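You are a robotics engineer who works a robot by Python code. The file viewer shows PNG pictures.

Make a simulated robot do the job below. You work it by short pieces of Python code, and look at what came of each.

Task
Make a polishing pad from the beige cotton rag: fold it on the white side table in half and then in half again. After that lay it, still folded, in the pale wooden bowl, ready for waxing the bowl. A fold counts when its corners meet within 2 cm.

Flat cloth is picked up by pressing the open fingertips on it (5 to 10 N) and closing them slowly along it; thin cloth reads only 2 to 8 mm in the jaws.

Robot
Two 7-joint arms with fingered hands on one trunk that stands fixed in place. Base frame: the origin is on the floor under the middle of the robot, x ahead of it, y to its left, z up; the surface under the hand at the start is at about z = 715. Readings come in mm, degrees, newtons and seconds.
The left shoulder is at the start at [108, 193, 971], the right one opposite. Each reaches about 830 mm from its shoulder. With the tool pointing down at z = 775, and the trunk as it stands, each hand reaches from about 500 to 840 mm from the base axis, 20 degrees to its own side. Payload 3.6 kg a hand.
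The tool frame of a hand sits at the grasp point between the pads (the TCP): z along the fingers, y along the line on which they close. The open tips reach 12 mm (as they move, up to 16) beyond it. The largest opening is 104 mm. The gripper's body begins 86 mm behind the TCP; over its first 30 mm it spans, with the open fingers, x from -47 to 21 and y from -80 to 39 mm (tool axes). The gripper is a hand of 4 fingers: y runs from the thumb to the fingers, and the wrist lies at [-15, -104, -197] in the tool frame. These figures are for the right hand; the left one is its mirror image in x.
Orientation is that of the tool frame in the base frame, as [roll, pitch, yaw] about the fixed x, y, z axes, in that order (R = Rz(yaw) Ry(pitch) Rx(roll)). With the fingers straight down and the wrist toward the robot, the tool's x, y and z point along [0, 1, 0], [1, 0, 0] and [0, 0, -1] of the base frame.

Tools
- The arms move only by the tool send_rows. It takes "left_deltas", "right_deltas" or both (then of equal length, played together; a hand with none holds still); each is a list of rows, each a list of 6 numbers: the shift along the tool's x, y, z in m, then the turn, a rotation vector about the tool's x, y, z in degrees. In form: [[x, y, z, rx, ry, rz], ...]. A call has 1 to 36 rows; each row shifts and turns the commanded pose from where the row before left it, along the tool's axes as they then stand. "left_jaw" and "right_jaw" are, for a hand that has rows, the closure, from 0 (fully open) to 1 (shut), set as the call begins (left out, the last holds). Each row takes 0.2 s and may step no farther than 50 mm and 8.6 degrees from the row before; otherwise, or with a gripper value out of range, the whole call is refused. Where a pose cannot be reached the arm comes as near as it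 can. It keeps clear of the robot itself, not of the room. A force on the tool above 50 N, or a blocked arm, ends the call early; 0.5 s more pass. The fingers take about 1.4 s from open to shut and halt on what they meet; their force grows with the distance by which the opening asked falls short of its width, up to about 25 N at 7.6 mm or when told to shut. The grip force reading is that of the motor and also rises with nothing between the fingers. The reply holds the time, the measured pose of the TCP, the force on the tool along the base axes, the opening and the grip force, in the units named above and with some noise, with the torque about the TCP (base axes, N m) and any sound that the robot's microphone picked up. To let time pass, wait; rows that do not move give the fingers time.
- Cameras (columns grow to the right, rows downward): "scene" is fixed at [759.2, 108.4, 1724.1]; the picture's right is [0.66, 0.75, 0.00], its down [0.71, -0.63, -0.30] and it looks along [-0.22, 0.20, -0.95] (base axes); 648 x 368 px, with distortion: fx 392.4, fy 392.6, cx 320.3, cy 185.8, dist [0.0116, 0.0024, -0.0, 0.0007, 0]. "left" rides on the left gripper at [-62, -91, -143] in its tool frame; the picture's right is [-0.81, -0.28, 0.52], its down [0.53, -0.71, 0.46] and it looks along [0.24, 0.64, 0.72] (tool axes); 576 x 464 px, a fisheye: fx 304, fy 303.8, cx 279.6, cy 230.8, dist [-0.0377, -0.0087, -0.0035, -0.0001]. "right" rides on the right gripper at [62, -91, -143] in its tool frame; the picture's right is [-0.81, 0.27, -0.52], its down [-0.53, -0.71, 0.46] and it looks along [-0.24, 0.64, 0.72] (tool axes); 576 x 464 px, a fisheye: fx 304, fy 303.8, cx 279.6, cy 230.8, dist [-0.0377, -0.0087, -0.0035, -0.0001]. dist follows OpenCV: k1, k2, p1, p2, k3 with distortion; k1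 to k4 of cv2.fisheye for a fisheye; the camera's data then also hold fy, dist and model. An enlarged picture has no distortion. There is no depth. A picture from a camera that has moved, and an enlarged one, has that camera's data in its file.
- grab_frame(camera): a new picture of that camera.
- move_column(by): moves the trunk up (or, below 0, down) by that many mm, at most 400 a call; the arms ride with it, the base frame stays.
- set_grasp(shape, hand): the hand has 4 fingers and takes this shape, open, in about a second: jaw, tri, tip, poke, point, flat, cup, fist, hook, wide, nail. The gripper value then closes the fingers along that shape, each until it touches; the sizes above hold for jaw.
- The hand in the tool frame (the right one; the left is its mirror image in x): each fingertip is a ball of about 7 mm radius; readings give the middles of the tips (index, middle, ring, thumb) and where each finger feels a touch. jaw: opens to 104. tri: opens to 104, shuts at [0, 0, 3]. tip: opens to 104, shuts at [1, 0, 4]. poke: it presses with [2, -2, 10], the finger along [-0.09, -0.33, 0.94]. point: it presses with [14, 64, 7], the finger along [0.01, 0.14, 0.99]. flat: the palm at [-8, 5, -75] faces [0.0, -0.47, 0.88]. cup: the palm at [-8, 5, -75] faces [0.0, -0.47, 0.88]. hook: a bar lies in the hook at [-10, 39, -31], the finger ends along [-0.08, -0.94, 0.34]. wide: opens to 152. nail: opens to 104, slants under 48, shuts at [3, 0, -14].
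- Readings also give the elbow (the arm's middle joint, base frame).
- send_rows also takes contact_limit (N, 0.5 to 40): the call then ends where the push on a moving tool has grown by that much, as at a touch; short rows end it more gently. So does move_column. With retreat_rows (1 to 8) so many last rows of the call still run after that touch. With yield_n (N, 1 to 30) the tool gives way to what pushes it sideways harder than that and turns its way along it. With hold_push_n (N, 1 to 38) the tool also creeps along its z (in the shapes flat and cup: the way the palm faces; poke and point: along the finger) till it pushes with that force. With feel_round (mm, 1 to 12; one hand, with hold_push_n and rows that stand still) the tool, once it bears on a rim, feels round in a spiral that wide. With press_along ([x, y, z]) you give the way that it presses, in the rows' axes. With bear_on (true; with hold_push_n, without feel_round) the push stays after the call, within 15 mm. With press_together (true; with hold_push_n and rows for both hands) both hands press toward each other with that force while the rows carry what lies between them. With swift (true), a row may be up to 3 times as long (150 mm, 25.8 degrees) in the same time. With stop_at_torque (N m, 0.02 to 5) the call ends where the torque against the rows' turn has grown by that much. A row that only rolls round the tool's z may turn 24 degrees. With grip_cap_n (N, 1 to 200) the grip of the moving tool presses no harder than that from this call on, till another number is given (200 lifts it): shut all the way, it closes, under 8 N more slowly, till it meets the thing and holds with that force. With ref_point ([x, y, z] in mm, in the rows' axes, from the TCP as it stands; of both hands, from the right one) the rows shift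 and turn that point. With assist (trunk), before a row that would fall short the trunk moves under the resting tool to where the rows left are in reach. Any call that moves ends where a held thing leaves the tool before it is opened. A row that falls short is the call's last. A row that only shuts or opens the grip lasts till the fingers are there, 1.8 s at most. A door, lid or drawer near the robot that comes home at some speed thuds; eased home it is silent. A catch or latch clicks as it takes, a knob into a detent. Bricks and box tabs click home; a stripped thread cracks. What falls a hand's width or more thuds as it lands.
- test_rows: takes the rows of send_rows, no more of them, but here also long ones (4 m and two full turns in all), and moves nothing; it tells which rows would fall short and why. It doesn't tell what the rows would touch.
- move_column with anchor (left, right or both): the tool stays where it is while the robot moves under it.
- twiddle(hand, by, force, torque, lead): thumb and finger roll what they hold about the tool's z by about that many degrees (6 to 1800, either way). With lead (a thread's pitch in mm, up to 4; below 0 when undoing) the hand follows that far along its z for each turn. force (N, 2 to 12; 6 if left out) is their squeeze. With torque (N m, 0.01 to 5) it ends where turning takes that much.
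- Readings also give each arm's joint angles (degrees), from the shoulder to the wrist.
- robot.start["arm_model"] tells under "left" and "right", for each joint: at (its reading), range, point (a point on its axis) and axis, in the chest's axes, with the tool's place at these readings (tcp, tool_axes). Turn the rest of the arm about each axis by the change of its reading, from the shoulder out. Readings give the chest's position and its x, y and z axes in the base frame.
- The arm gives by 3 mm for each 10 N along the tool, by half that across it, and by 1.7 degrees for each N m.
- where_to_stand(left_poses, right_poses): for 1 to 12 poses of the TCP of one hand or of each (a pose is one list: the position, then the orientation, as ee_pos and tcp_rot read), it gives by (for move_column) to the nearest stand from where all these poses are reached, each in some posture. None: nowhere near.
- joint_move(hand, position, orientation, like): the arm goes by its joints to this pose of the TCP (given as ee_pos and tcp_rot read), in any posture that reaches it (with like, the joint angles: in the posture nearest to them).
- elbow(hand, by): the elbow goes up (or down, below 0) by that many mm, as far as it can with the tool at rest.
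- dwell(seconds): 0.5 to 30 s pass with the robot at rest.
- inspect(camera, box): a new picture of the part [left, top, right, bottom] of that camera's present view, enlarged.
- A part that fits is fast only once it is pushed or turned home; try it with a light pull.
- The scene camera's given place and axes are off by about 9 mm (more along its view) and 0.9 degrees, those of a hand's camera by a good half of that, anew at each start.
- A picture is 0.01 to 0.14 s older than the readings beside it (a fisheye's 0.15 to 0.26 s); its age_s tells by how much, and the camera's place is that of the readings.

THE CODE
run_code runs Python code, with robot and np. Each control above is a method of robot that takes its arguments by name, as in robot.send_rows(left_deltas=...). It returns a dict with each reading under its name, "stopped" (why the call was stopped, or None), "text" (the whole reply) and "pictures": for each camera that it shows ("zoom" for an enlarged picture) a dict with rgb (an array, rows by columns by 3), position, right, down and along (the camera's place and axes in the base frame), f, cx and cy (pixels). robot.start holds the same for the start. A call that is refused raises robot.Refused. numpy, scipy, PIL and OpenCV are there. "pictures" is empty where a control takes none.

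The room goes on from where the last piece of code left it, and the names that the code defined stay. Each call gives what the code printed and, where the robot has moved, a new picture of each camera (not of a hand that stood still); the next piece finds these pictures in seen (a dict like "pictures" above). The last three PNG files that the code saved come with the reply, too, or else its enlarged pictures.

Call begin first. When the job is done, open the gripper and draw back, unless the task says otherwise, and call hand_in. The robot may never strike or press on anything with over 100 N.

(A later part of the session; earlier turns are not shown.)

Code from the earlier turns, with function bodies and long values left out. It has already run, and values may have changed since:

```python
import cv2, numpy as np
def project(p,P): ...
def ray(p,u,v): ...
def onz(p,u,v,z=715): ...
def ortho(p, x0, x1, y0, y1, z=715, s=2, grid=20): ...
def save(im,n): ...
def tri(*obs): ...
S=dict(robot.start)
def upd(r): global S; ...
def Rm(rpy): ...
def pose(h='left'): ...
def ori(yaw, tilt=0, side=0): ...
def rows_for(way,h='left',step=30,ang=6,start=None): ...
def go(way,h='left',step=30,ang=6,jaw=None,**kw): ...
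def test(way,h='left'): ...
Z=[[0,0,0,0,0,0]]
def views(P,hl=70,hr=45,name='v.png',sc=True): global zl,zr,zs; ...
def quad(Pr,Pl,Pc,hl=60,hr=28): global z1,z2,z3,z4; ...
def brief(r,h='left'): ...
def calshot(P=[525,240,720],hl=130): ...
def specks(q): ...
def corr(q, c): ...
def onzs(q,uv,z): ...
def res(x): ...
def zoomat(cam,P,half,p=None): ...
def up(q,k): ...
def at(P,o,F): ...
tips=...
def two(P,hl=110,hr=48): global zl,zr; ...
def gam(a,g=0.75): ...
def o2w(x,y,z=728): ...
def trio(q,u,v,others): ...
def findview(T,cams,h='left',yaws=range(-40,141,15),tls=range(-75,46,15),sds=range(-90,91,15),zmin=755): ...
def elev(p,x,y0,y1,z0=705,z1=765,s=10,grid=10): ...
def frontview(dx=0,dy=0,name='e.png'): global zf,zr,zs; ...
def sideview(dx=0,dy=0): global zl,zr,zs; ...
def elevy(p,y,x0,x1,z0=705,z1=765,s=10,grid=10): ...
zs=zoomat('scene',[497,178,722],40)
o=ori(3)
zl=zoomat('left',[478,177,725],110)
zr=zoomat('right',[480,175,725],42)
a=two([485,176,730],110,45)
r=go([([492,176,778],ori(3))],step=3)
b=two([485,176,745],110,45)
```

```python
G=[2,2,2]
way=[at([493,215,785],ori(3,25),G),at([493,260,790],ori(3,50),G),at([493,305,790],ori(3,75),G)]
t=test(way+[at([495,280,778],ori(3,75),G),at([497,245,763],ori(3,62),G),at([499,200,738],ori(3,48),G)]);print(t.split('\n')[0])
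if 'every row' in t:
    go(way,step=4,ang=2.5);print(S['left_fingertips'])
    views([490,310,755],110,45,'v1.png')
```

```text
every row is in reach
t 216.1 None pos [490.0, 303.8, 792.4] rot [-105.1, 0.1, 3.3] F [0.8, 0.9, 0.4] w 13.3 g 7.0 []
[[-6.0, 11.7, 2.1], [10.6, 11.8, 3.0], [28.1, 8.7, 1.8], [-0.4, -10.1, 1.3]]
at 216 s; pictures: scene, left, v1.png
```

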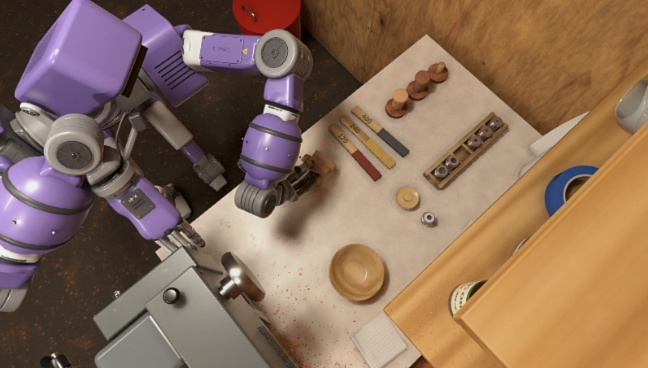

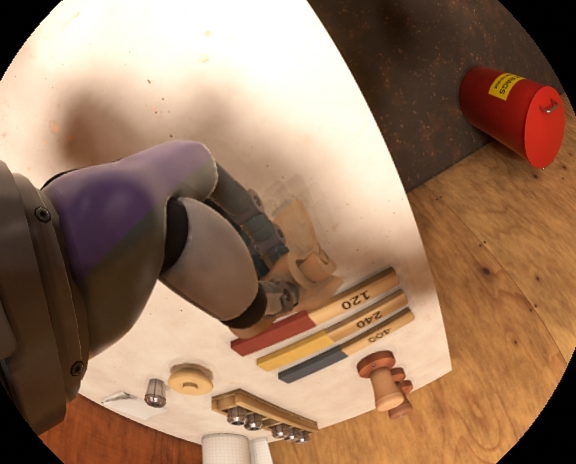

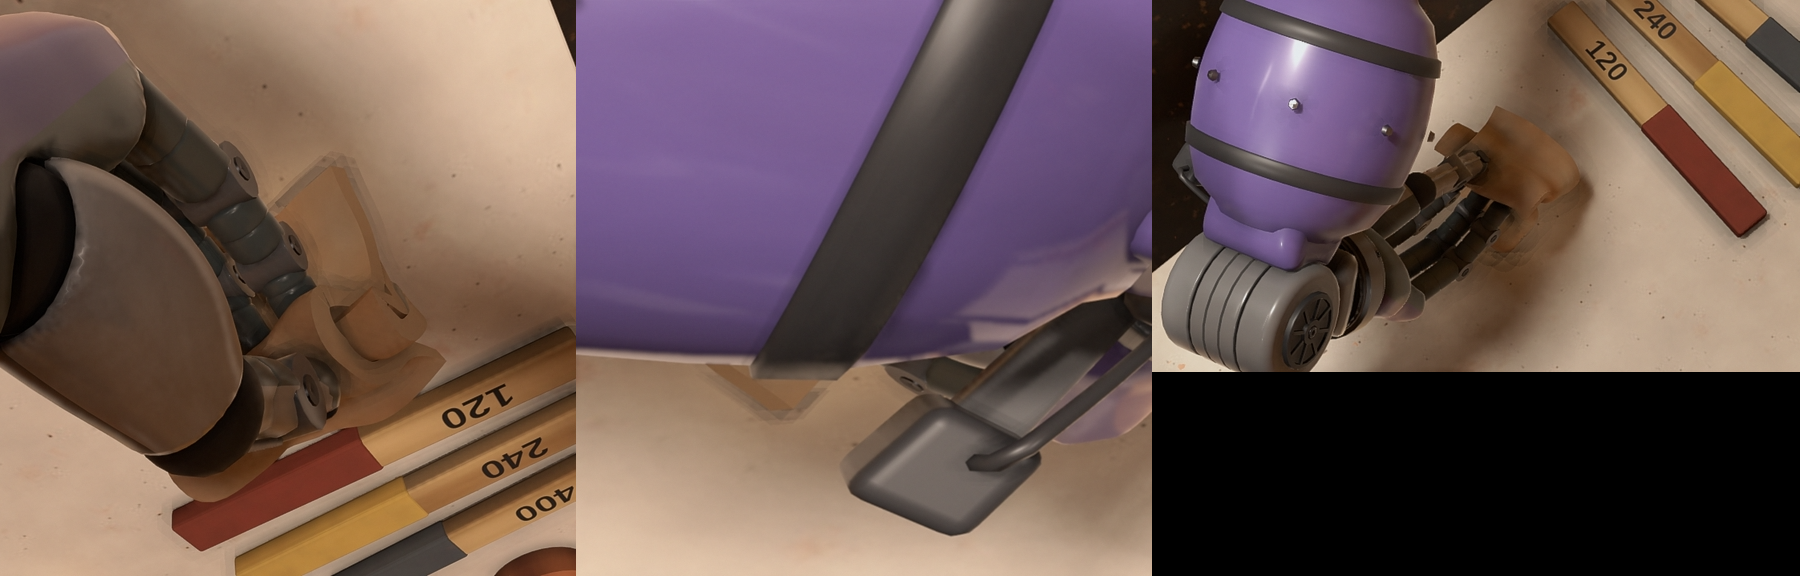

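```python
print(tri((zl,340,167),(zr,204,412)))
for zz in [716,725,735,745]:print(onz(zl,340,167,zz).round(),onz(zr,204,412,zz).round(), onz(zs,1500-1152,258,zz).round())
print('upper',tri((zl,443,360),(zs,1497-1152,107)))
z1=zoomat('left',[480,295,750],80);z3=zoomat('scene',[505,300,750],31)
save(gam(np.hstack([up(z1,1.5)['rgb'],cv2.resize(z3['rgb'][:,140:508],(864,864))]),0.6),'v.png')
```

```text
(array([460.4, 297. , 735.6]), [0.1, 0.1])
[463. 309. 716.] [463. 307. 716.] [527. 296. 716.]
[462. 303. 725.] [462. 302. 725.] [529. 294. 725.]
[461. 297. 735.] [460. 297. 735.] [532. 292. 735.]
[459. 292. 745.] [459. 292. 745.] [534. 290. 745.]
upper (array([463.3, 351.4, 773.8]), [0.1, 0.1])
at 216 s; pictures: v.png
```

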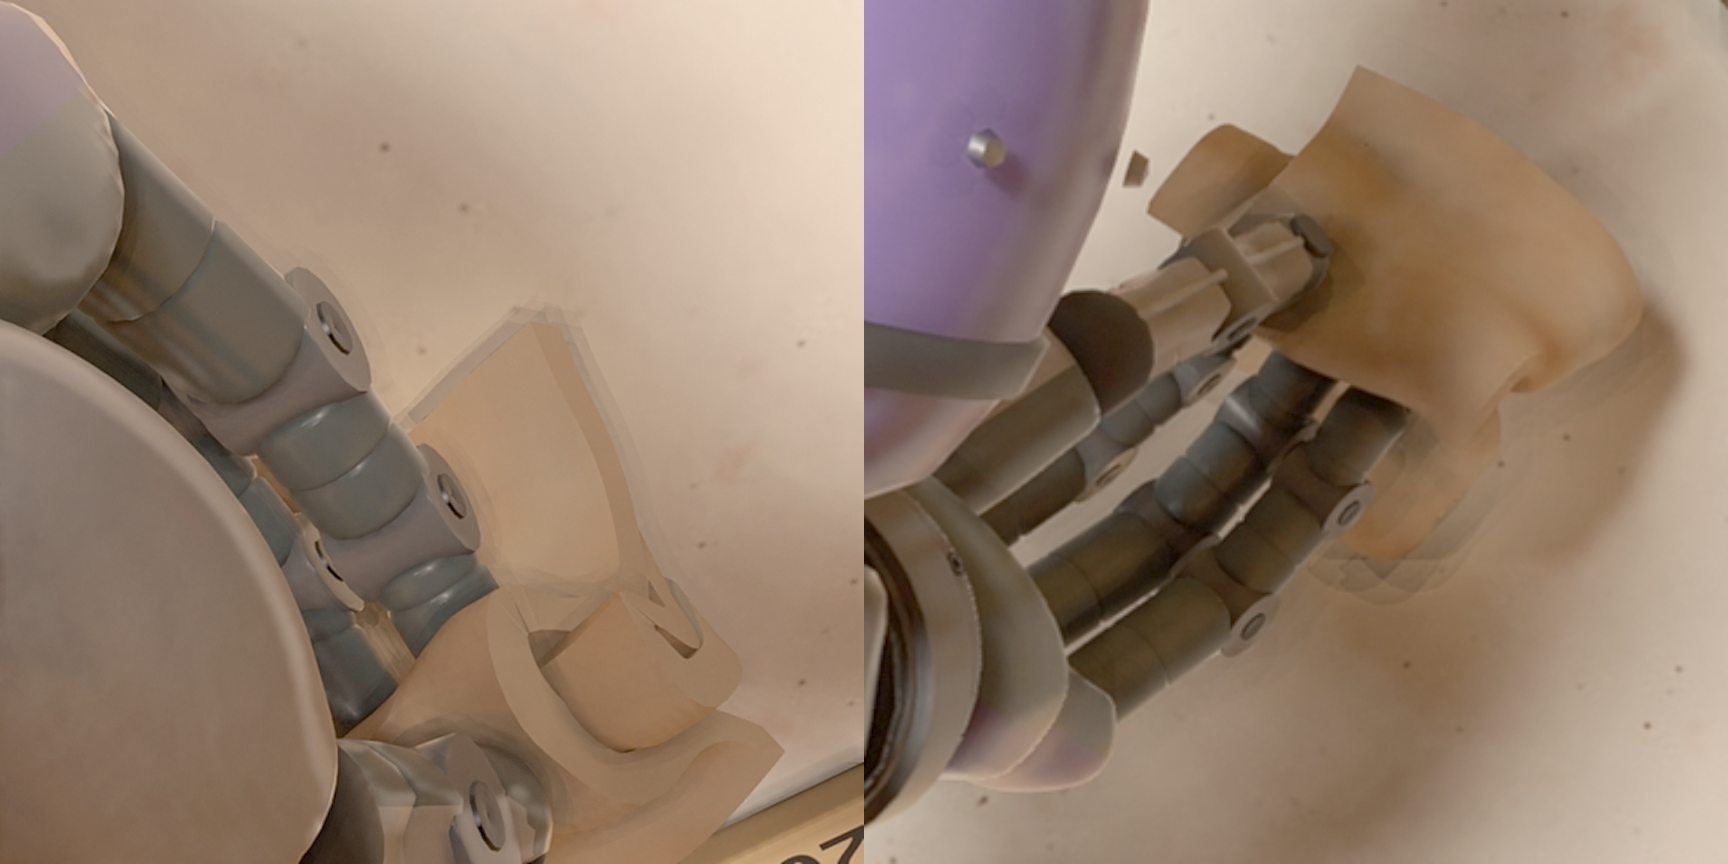

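```python
for tl in [90,85,80,75]:
    way=[at([493,312,792],ori(3,tl),G),at([494,295,784],ori(3,tl),G),at([495,272,775],ori(3,min(tl,78)),G)]
    t=test(way+[at([497,245,763],ori(3,62),G),at([499,200,738],ori(3,48),G)]);print(tl,t.split('\n')[0])
    if 'every row' in t:break
if 'every row' in t:
    go(way[:2],step=3,ang=2.5)
    zl=zoomat('left',[480,295,750],85);zs=zoomat('scene',[505,300,750],31)
    a=np.hstack([zl['rgb'],cv2.resize(zs['rgb'][:,140:508],(576,576))])
    go(way[2:],step=3,ang=2.5,contact_limit=4)
    zl=zoomat('left',[480,280,745],85);zs=zoomat('scene',[505,280,750],31)
    b=np.hstack([zl['rgb'],cv2.resize(zs['rgb'][:,140:508],(576,576))])
    save(gam(np.vstack([a,b]),.6),'v.png')
```

```text
90 left hand would fall short: row 2 (row 2: joint 2, 6 at its end (1 is at the shoulder); short by 20.0 mm and 0.0 degrees; another posture of the arm reaches the last pose; with assist the robot looks for a place from which the rows are in reach)
85 every row is in reach
t 219.1 None pos [491.3, 293.5, 786.0] rot [-95.1, -0.2, 2.9] F [-0.4, 0.3, 0.1] w 13.3 g 7.6 []
t 221.6 None pos [495.0, 270.5, 777.2] rot [-101.8, 0.0, 3.1] F [0.4, -0.1, -0.2] w 13.4 g 8.0 []
at 222 s; pictures: scene, left, v.png
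```

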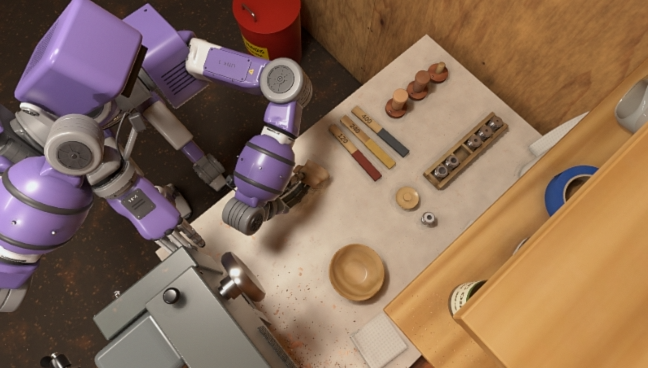

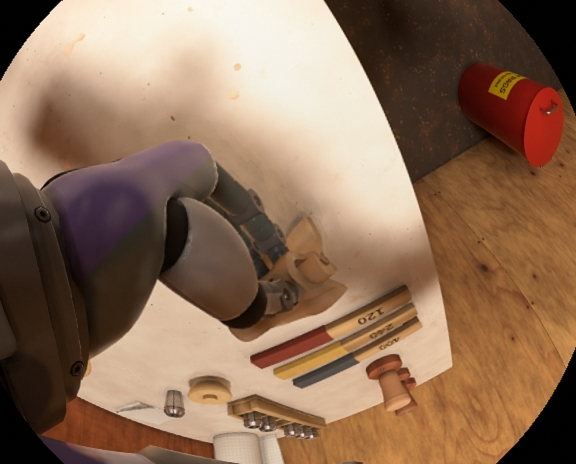

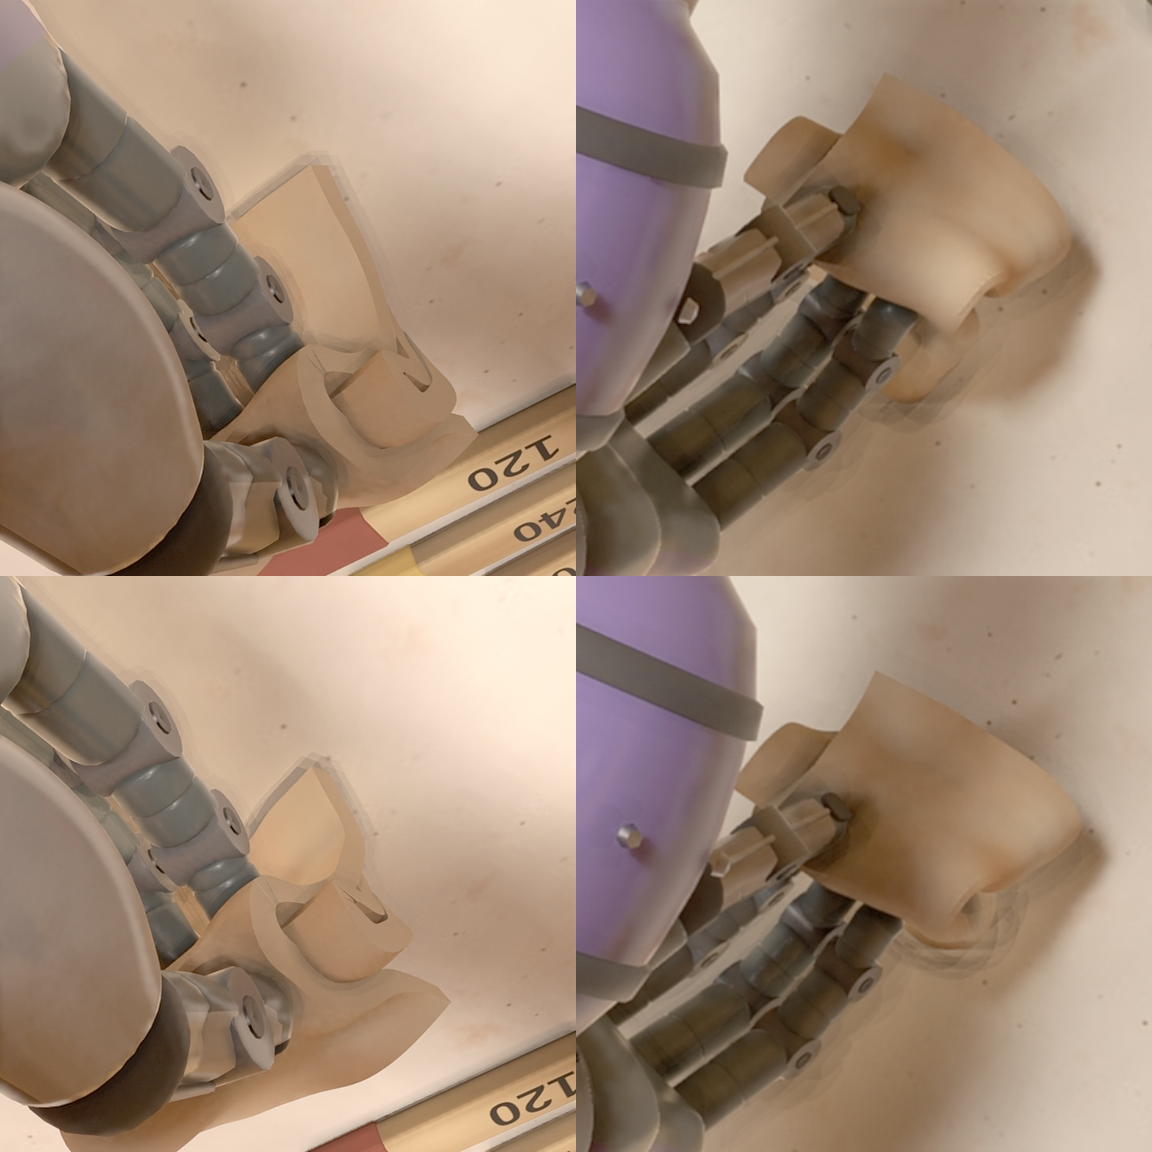

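```python
def ls(P,hl=90):
    global zl,zs
    zl=zoomat('left',P,hl);zs=zoomat('scene',np.array(P)+[20,0,0],31)
    return np.hstack([cv2.resize(zl['rgb'],(576,576)),cv2.resize(zs['rgb'][:,140:508],(576,576))])
go([at([496,250,770],ori(3,70),G)],step=3,ang=2.5,contact_limit=4);a=ls([480,265,745])
go([at([497,225,757],ori(3,58),G)],step=3,ang=2.5,contact_limit=4);b=ls([480,250,740])
save(gam(np.vstack([a,b]),.6),'v.png')
```

```text
t 223.7 None pos [494.2, 247.6, 773.0] rot [-110.3, -0.1, 2.8] F [0.4, -1.1, -0.4] w 13.4 g 8.0 []
t 226.4 None pos [494.9, 223.9, 759.2] rot [-122.1, 0.0, 3.3] F [-0.7, 0.3, -0.4] w 13.4 g 7.4 []
at 226 s; pictures: scene, left, v.png
```

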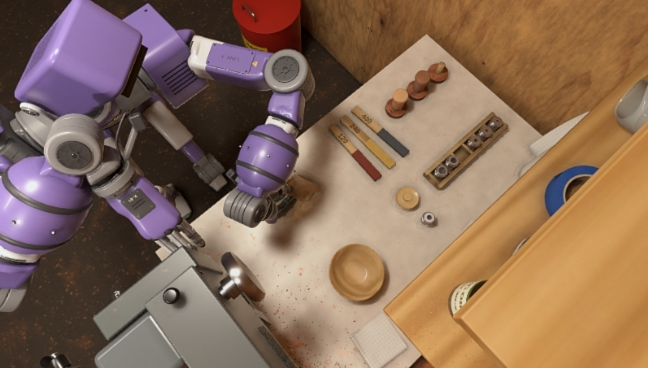

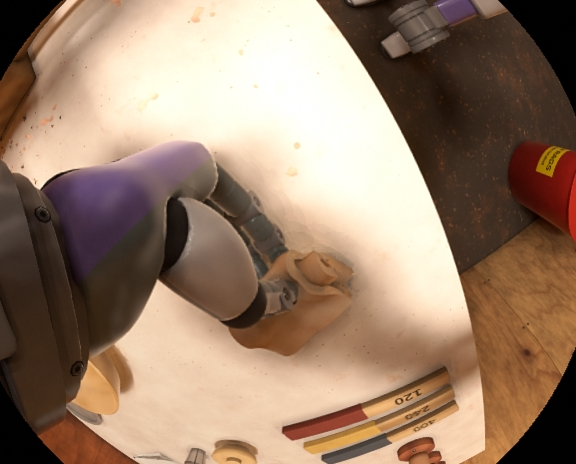

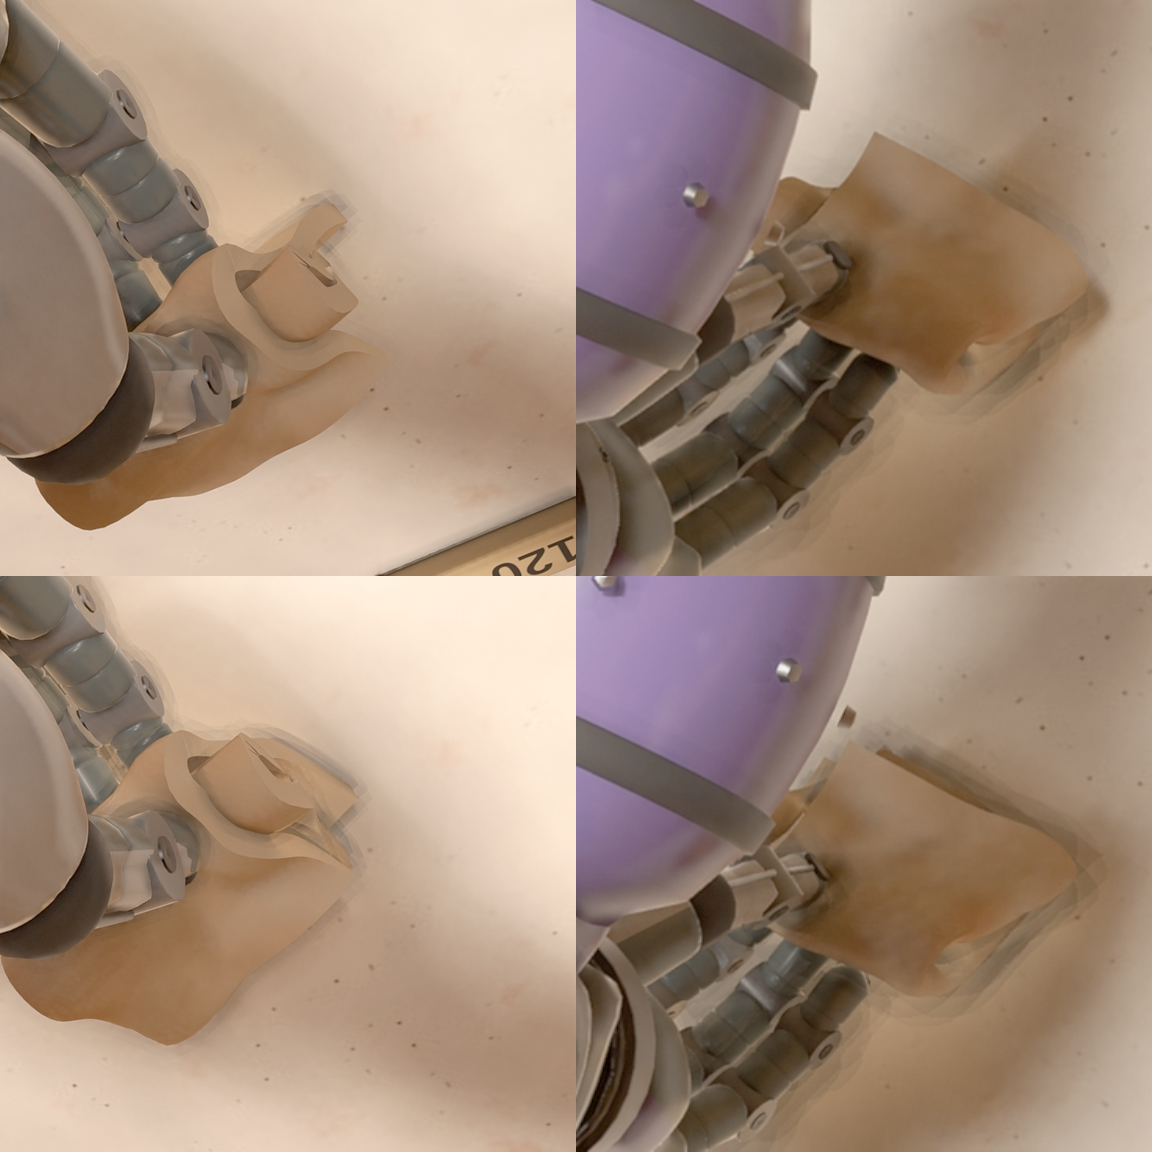

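```python
r=go([at([498,210,748],ori(3,52),G),at([499,198,740],ori(3,47),G)],step=3,ang=2.5,contact_limit=3);print(tips())
a=ls([480,228,732],100)
save(gam(a,.7),'v.png')
```

```text
t 228.9 None pos [495.5, 199.0, 743.7] rot [-132.7, 0.3, 2.8] F [-0.5, 0.7, 0.4] w 12.4 g 7.9 []
[[490.  193.  732.1]
 [507.8 193.6 733.1]
 [523.1 194.5 737.1]
 [494.5 204.8 748. ]]
at 229 s; pictures: scene, left, v.png
```

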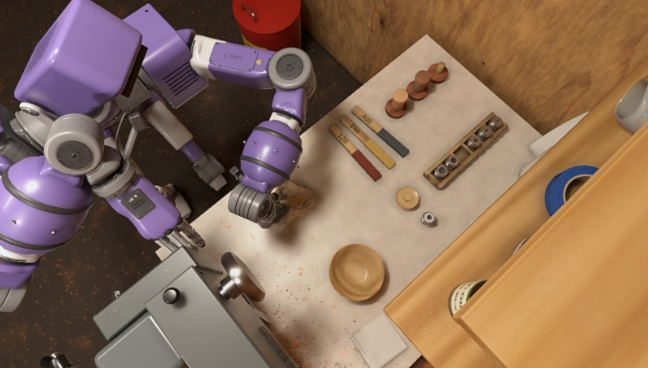

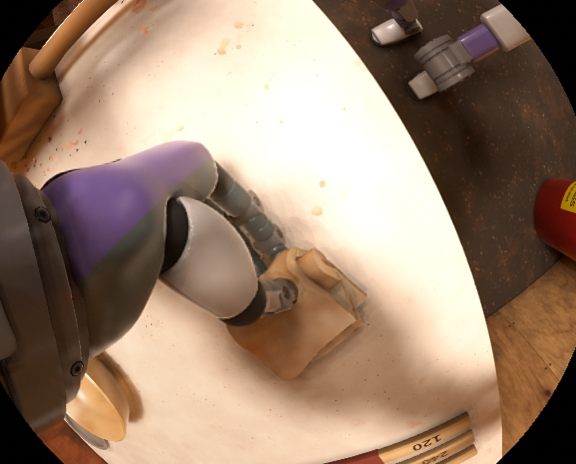

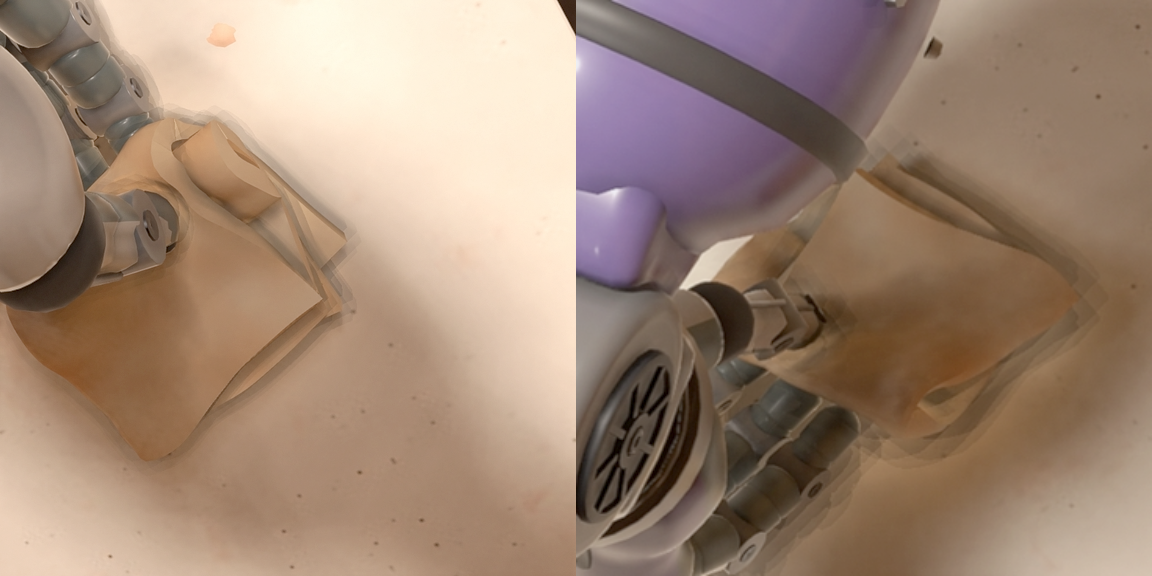

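```python
z1=zoomat('left',[465,232,730],55);z2=zoomat('right',[465,228,730],26)
save(gam(np.hstack([up(z1,1.6)['rgb'],up(z2,1.6)['rgb']]),.7),'c.png')
```

```text
at 229 s; pictures: c.png
```

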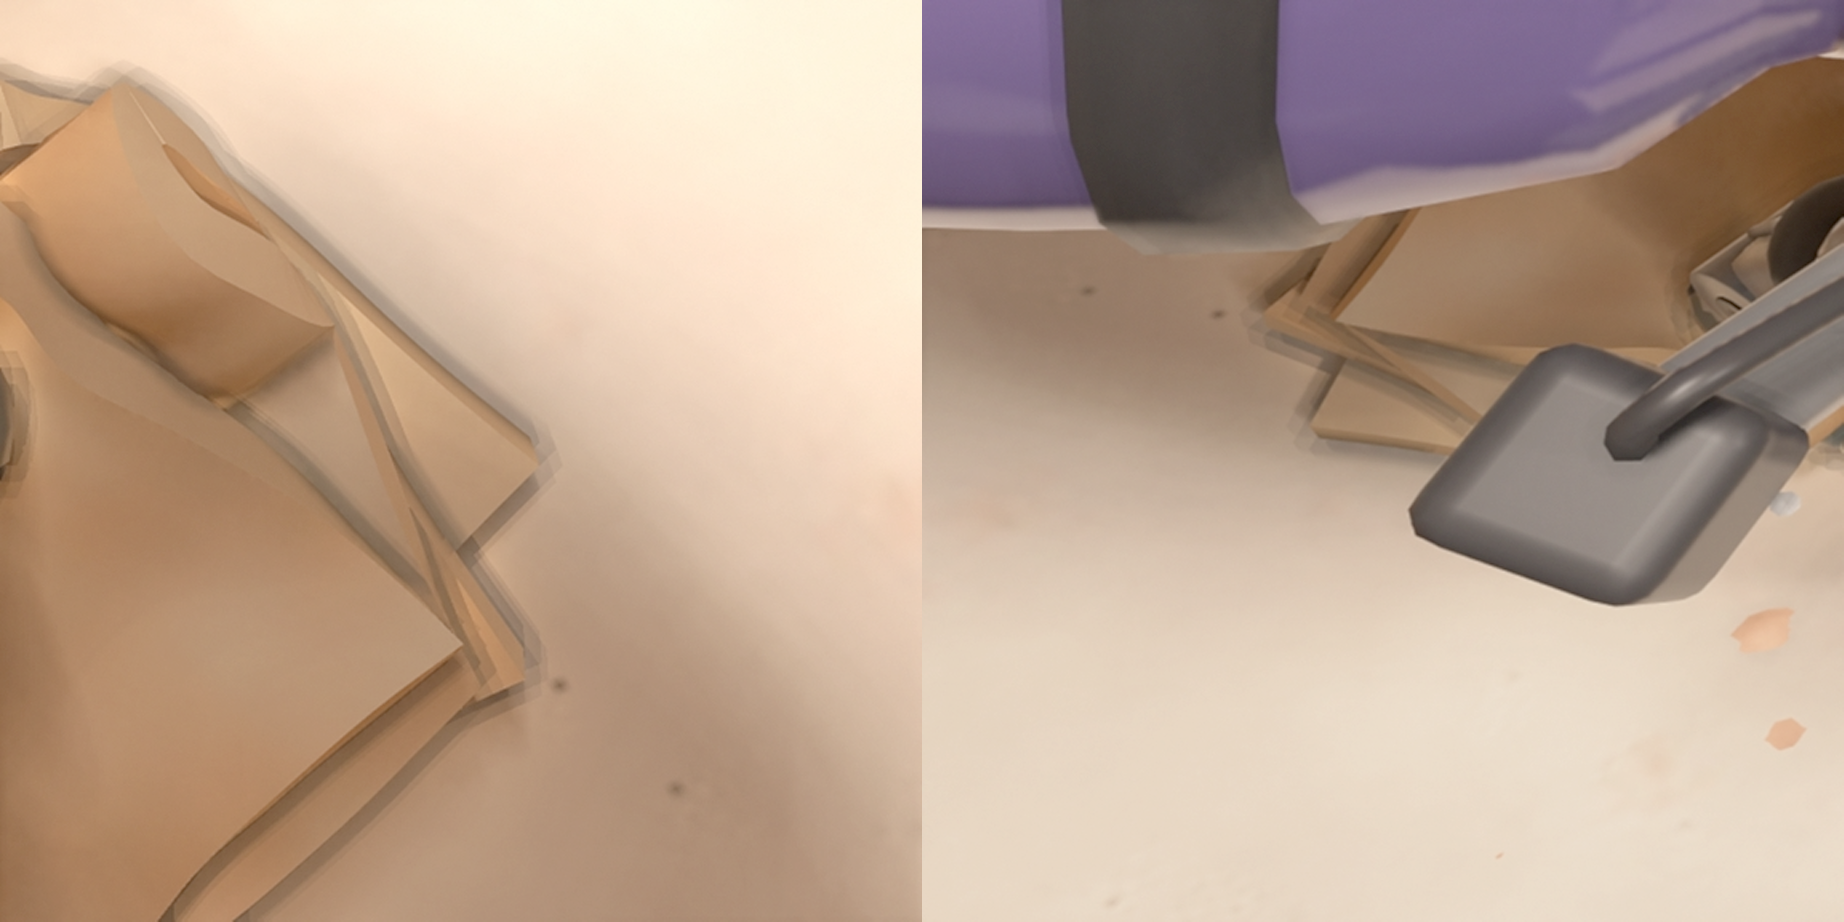

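```python
a1=up(z1,1.6);a2=up(z2,1.6)
for n,l,r_,zz in [('top',(462,648),(414,320),738),('in-up',(478,692),(377,300),731),('in-low',(524,682),(346,316),726),('bottom',(537,466),(396,430),721)]:
    print(n,tri((a1,*l),(a2,*r_)),onz(a1,*l,zz).round(1),onz(a2,*r_,zz).round(1))
```

```text
top (array([473. , 256.1, 722.3]), [0.4, 0.4]) [470.8 247.7 738. ] [469.7 249.5 738. ]
in-up (array([475.4, 266.1, 712.2]), [0.6, 0.6]) [472.8 255.7 731. ] [471.4 258.1 731. ]
in-low (array([471.5, 267.6, 711.4]), [0.4, 0.4]) [469.7 259.5 726. ] [468.6 261.3 726. ]
bottom (array([461.1, 253.9, 700.8]), [0.1, 0.1]) [459.4 244.4 721. ] [458. 246. 721.]
at 229 s; pictures: none, as the robot has not moved
```

```python
p,R=pose()
r=go([(p+[-14,-8,0],None)],step=2.5,contact_limit=3)
z1=zoomat('left',[455,226,730],60);z2=zoomat('right',[455,222,730],28)
save(gam(np.hstack([up(z1,1.6)['rgb'],up(z2,1.6)['rgb']]),.7),'c.png')
save(gam(np.hstack([ortho(q,425,505,190,275,z=728,s=8,grid=10) for q in (z1,z2)])),'o.png')
```

```text
t 230.6 None pos [481.5, 190.9, 743.4] rot [-132.6, 0.3, 2.9] F [0.8, -0.4, -1.0] w 12.5 g 7.5 []
at 231 s; pictures: scene, left, c.png, o.png
```

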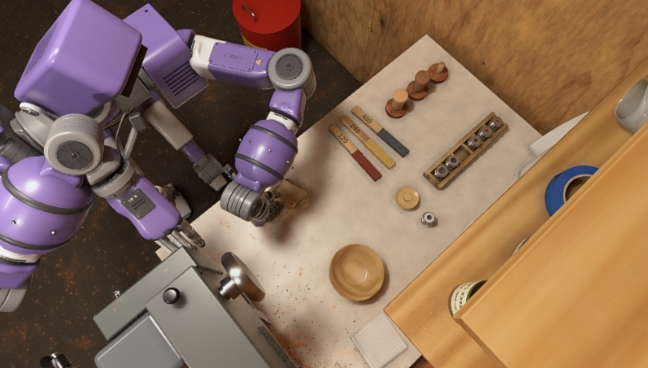

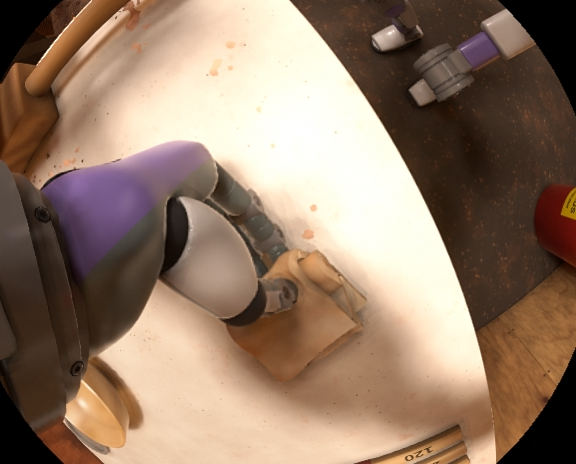

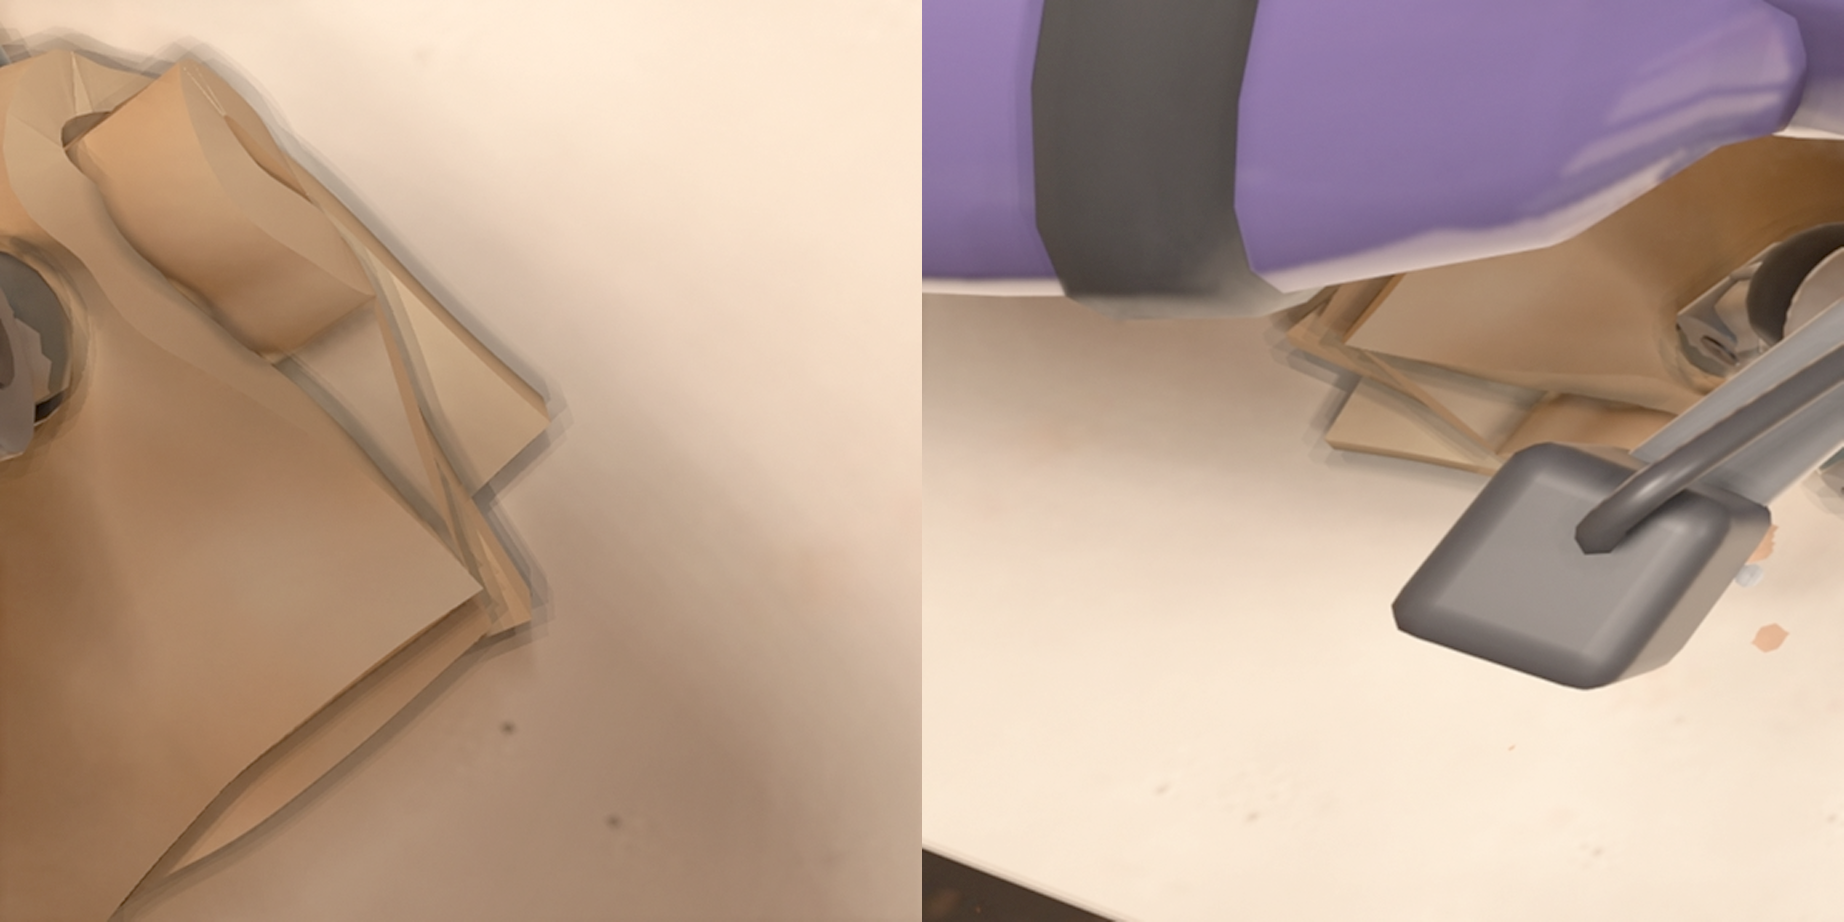

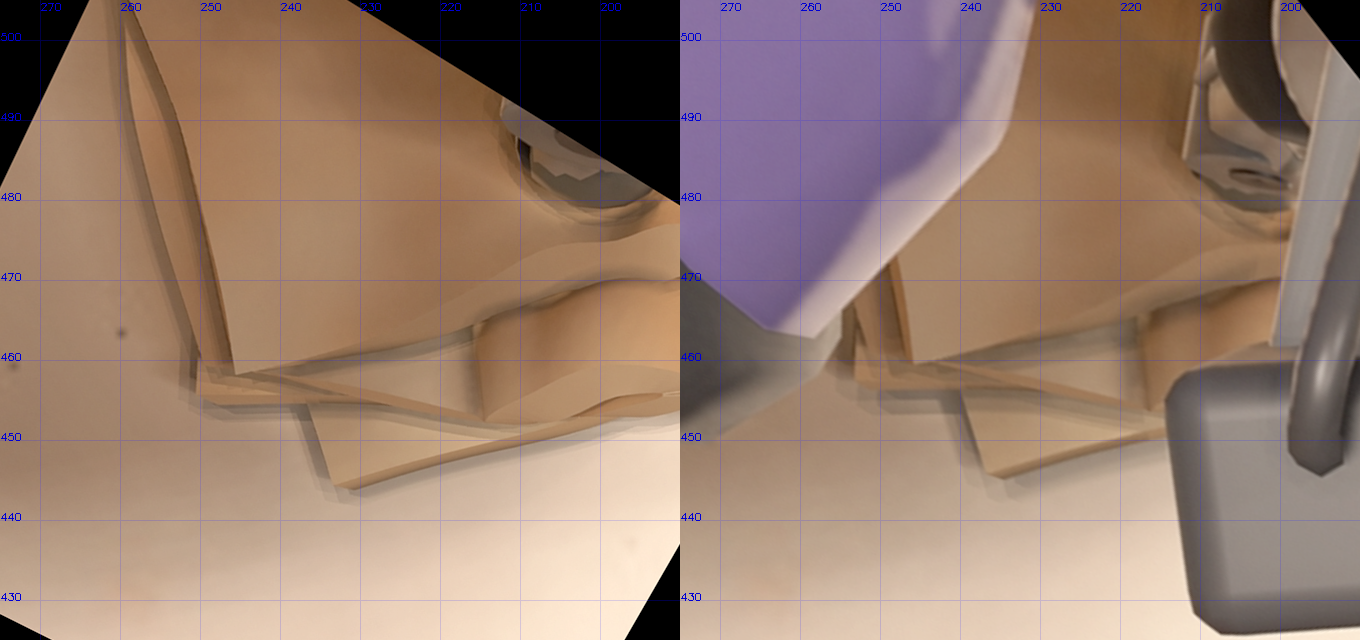

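```python
print(S['left_joint angles'])
C=np.array([500,225.])
def gp(yaw,d=35,z=741,C=C):
    a=np.radians(yaw);return [C[0]+d*np.sin(a),C[1]-d*np.cos(a),z]
for yy in [-20,-40,-60,-87]:
    way=[at(gp(y),ori(y,47),G) for y in np.linspace(3,yy,4)]
    print('turn',yy,test(way).split('\n')[0][:200])
for yy in [30,60,90]:
    way=[at(gp(y),ori(y,47),G) for y in np.linspace(3,yy,4)]
    print('turn',yy,test(way).split('\n')[0][:200])
def wts(L):
    return robot.where_to_stand(left_poses=[[*map(float,P),*map(float,o.as_euler('xyz',degrees=True))] for P,o in L])['text']
B=np.array([755,218.])
for yy,tl in [(-90,45),(-60,45),(-120,45),(-90,25),(-45,45),(90,-45),(90,-20),(60,-45),(60,-20),(30,-45),(30,-20),(0,-45)]:
    s=1 if tl>0 else -1
    L=[(gp(yy,s*30,765,B),ori(yy,tl)),(gp(yy,-s*75,795,B),ori(yy,s*max(abs(tl),55)))]
    print(yy,tl,wts(L[:1]),wts(L))
```

```text
[-43.7, 140.2, 79.7, 108.3, 89.6, -92.5, -19.2]
turn -20 every row is in reach
turn -40 every row is in reach
turn -60 every row is in reach
turn -87 every row is in reach
turn 30 every row is in reach
turn 60 every row is in reach
turn 90 every row is in reach
-90 45 by: -100.0 by: None
-60 45 by: -100.0 by: None
-120 45 by: -100.0 by: None
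-90 25 by: None by: None
-45 45 by: -100.0 by: None
90 -45 by: 0.0 by: -100.0
90 -20 by: 0.0 by: -100.0
60 -45 by: -100.0 by: -100.0
60 -20 by: -100.0 by: -100.0
30 -45 by: -100.0 by: None
30 -20 by: -100.0 by: None
0 -45 by: None by: None
at 231 s; pictures: scene
```

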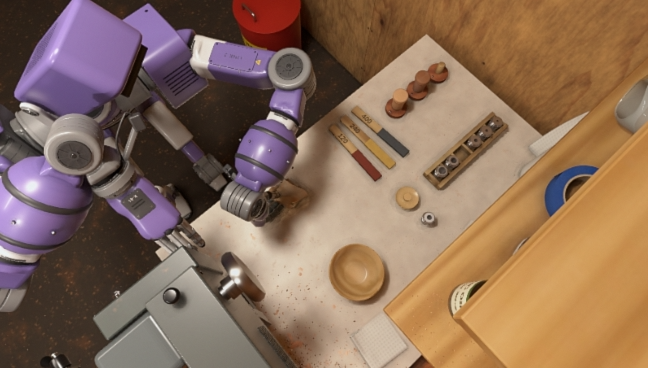

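```python
way=[at([530,200,742],ori(-10,47),G),at([565,215,742],ori(-40,47),G),at([568,228,742],ori(-70,47),G),at([548,230,741],ori(-88,47),G)]
rel=[at([520,230,748],ori(-88,40),G),at([505,230,790],ori(-88,25),G)]
t=test(way+rel);print(t.split('\n')[0])
if 'every row' in t:
    r=go(way[:2],step=5,ang=3,contact_limit=4);print(S['left_elbow'],S['left_joint angles'])
```

```text
every row is in reach
t 235.0 None pos [564.9, 215.1, 744.4] rot [-132.9, -0.2, -40.2] F [-0.4, 0.4, 0.1] w 11.9 g 7.9 []
[356.3, 383.3, 988.1] [-43.7, 137.6, 79.2, 102.6, 83.9, -85.9, -69.6]
at 235 s; pictures: scene, left
```

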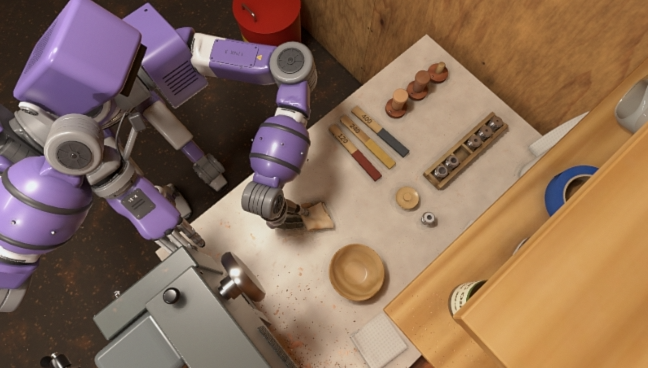

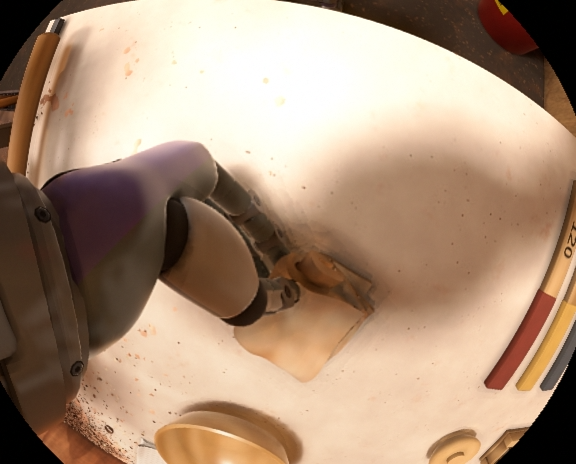

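```python
r=go(way[2:],step=4,ang=2.5,contact_limit=4);print(S['left_elbow'],S['left_joint angles'],tips())
zl=zoomat('left',[585,250,730],85);zs=zoomat('scene',[585,225,730],31)
save(gam(np.hstack([up(zl,1.5)['rgb'],cv2.resize(zs['rgb'][:,140:508],(864,864))]),.7),'c.png')
save(gam(np.hstack([ortho(q,530,640,170,285,z=728,s=6,grid=10) for q in (zl,zs)])),'o.png')
```

```text
t 239.4 None pos [546.9, 232.0, 745.6] rot [-133.1, -0.3, -87.8] F [0.6, 0.5, -0.6] w 11.8 g 7.0 []
[299.0, 440.3, 988.6] [-41.9, 121.9, 78.1, 116.6, 83.1, -78.7, -118.4] [[540.5 238.1 734. ]
 [541.9 221.1 735.5]
 [542.1 204.4 739.3]
 [553.1 234.3 750.8]]
at 239 s; pictures: scene, left, c.png, o.png
```

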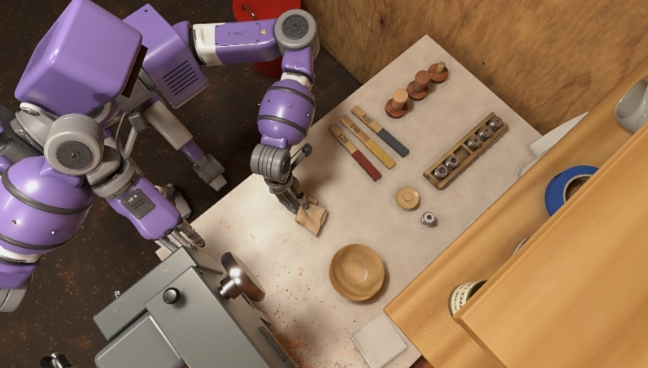

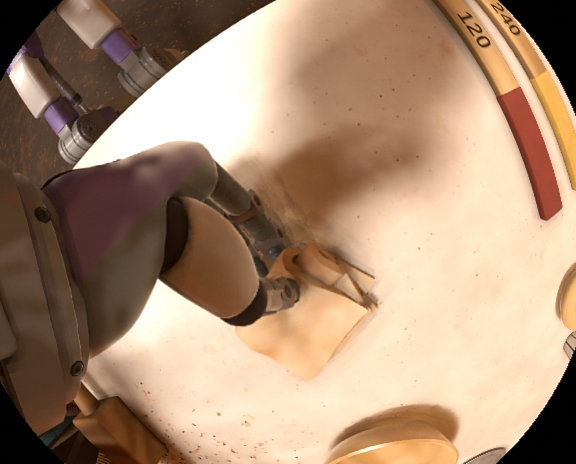

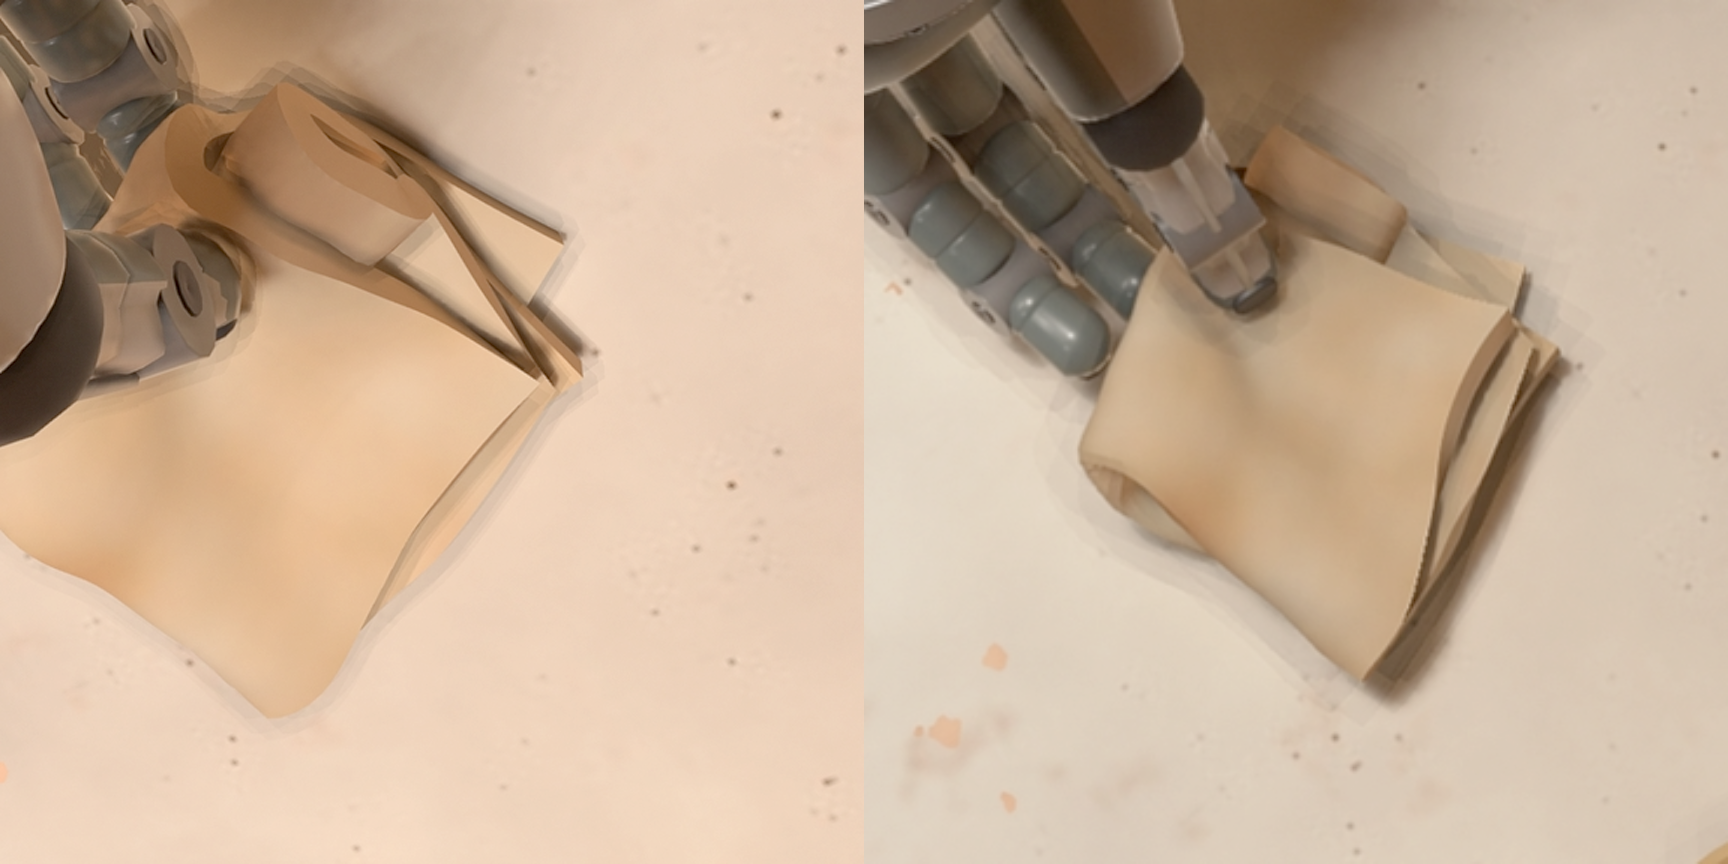

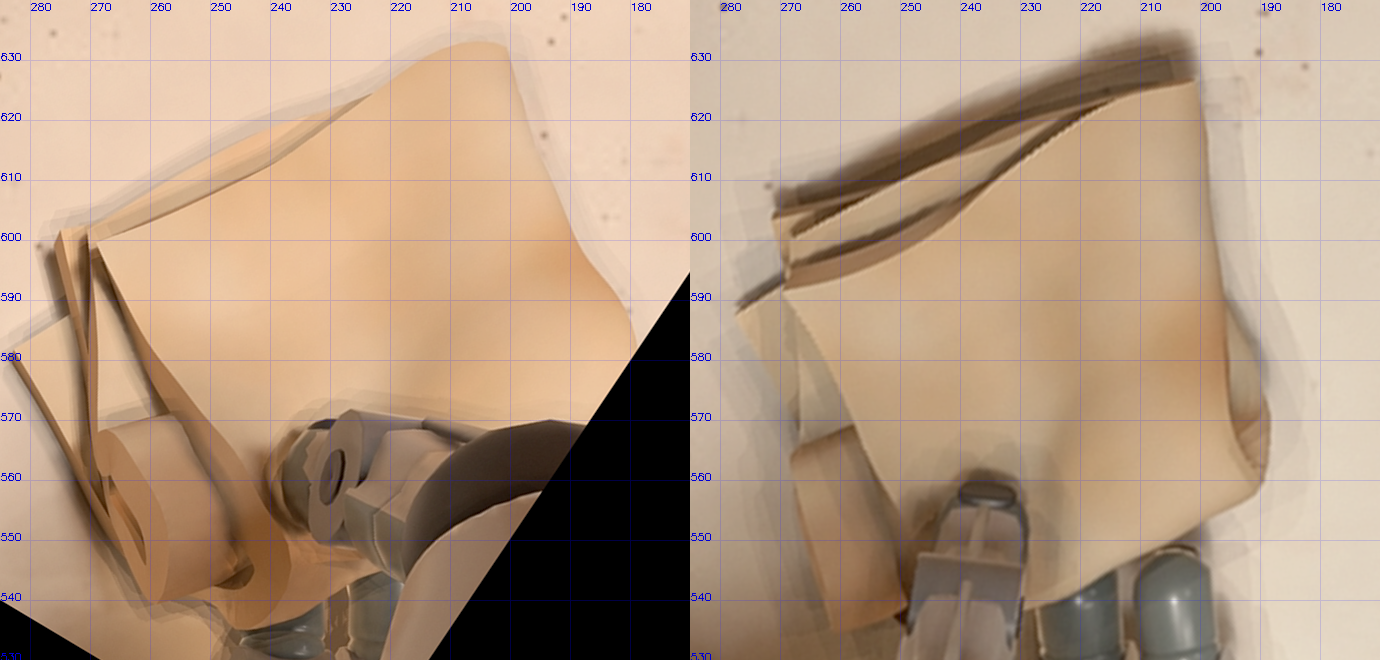

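```python
p,R=pose()
r=go([(p+[0,0,1],None)]*1,step=0.4,jaw=0.8);print(tips())
r=go([(p+[-22,0,3],ori(-88,42)),(p+[-42,0,10],ori(-88,32))],step=3,ang=2,contact_limit=4)
upd(robot.dwell(seconds=2))
zl=zoomat('left',[580,245,730],85);zs=zoomat('scene',[580,228,730],31)
save(gam(np.hstack([up(zl,1.5)['rgb'],cv2.resize(zs['rgb'][:,140:508],(864,864))]),.7),'c.png')
save(gam(np.hstack([ortho(q,520,640,170,290,z=728,s=6,grid=10) for q in (zl,zs)])),'o.png')
```

```text
t 241.0 None pos [547.0, 231.9, 745.5] rot [-133.1, -0.2, -87.8] F [-0.2, 0.2, -0.1] w 18.9 g 0.0 []
[[537.3 237.6 729.4]
 [537.7 220.6 730. ]
 [536.  203.2 731.7]
 [561.2 232.5 756.3]]
t 244.5 None pos [504.7, 231.9, 755.8] rot [-147.7, -0.1, -88.3] F [0.5, 0.1, 0.1] w 18.9 g 0.0 []
at 246 s; pictures: scene, left, c.png, o.png
```

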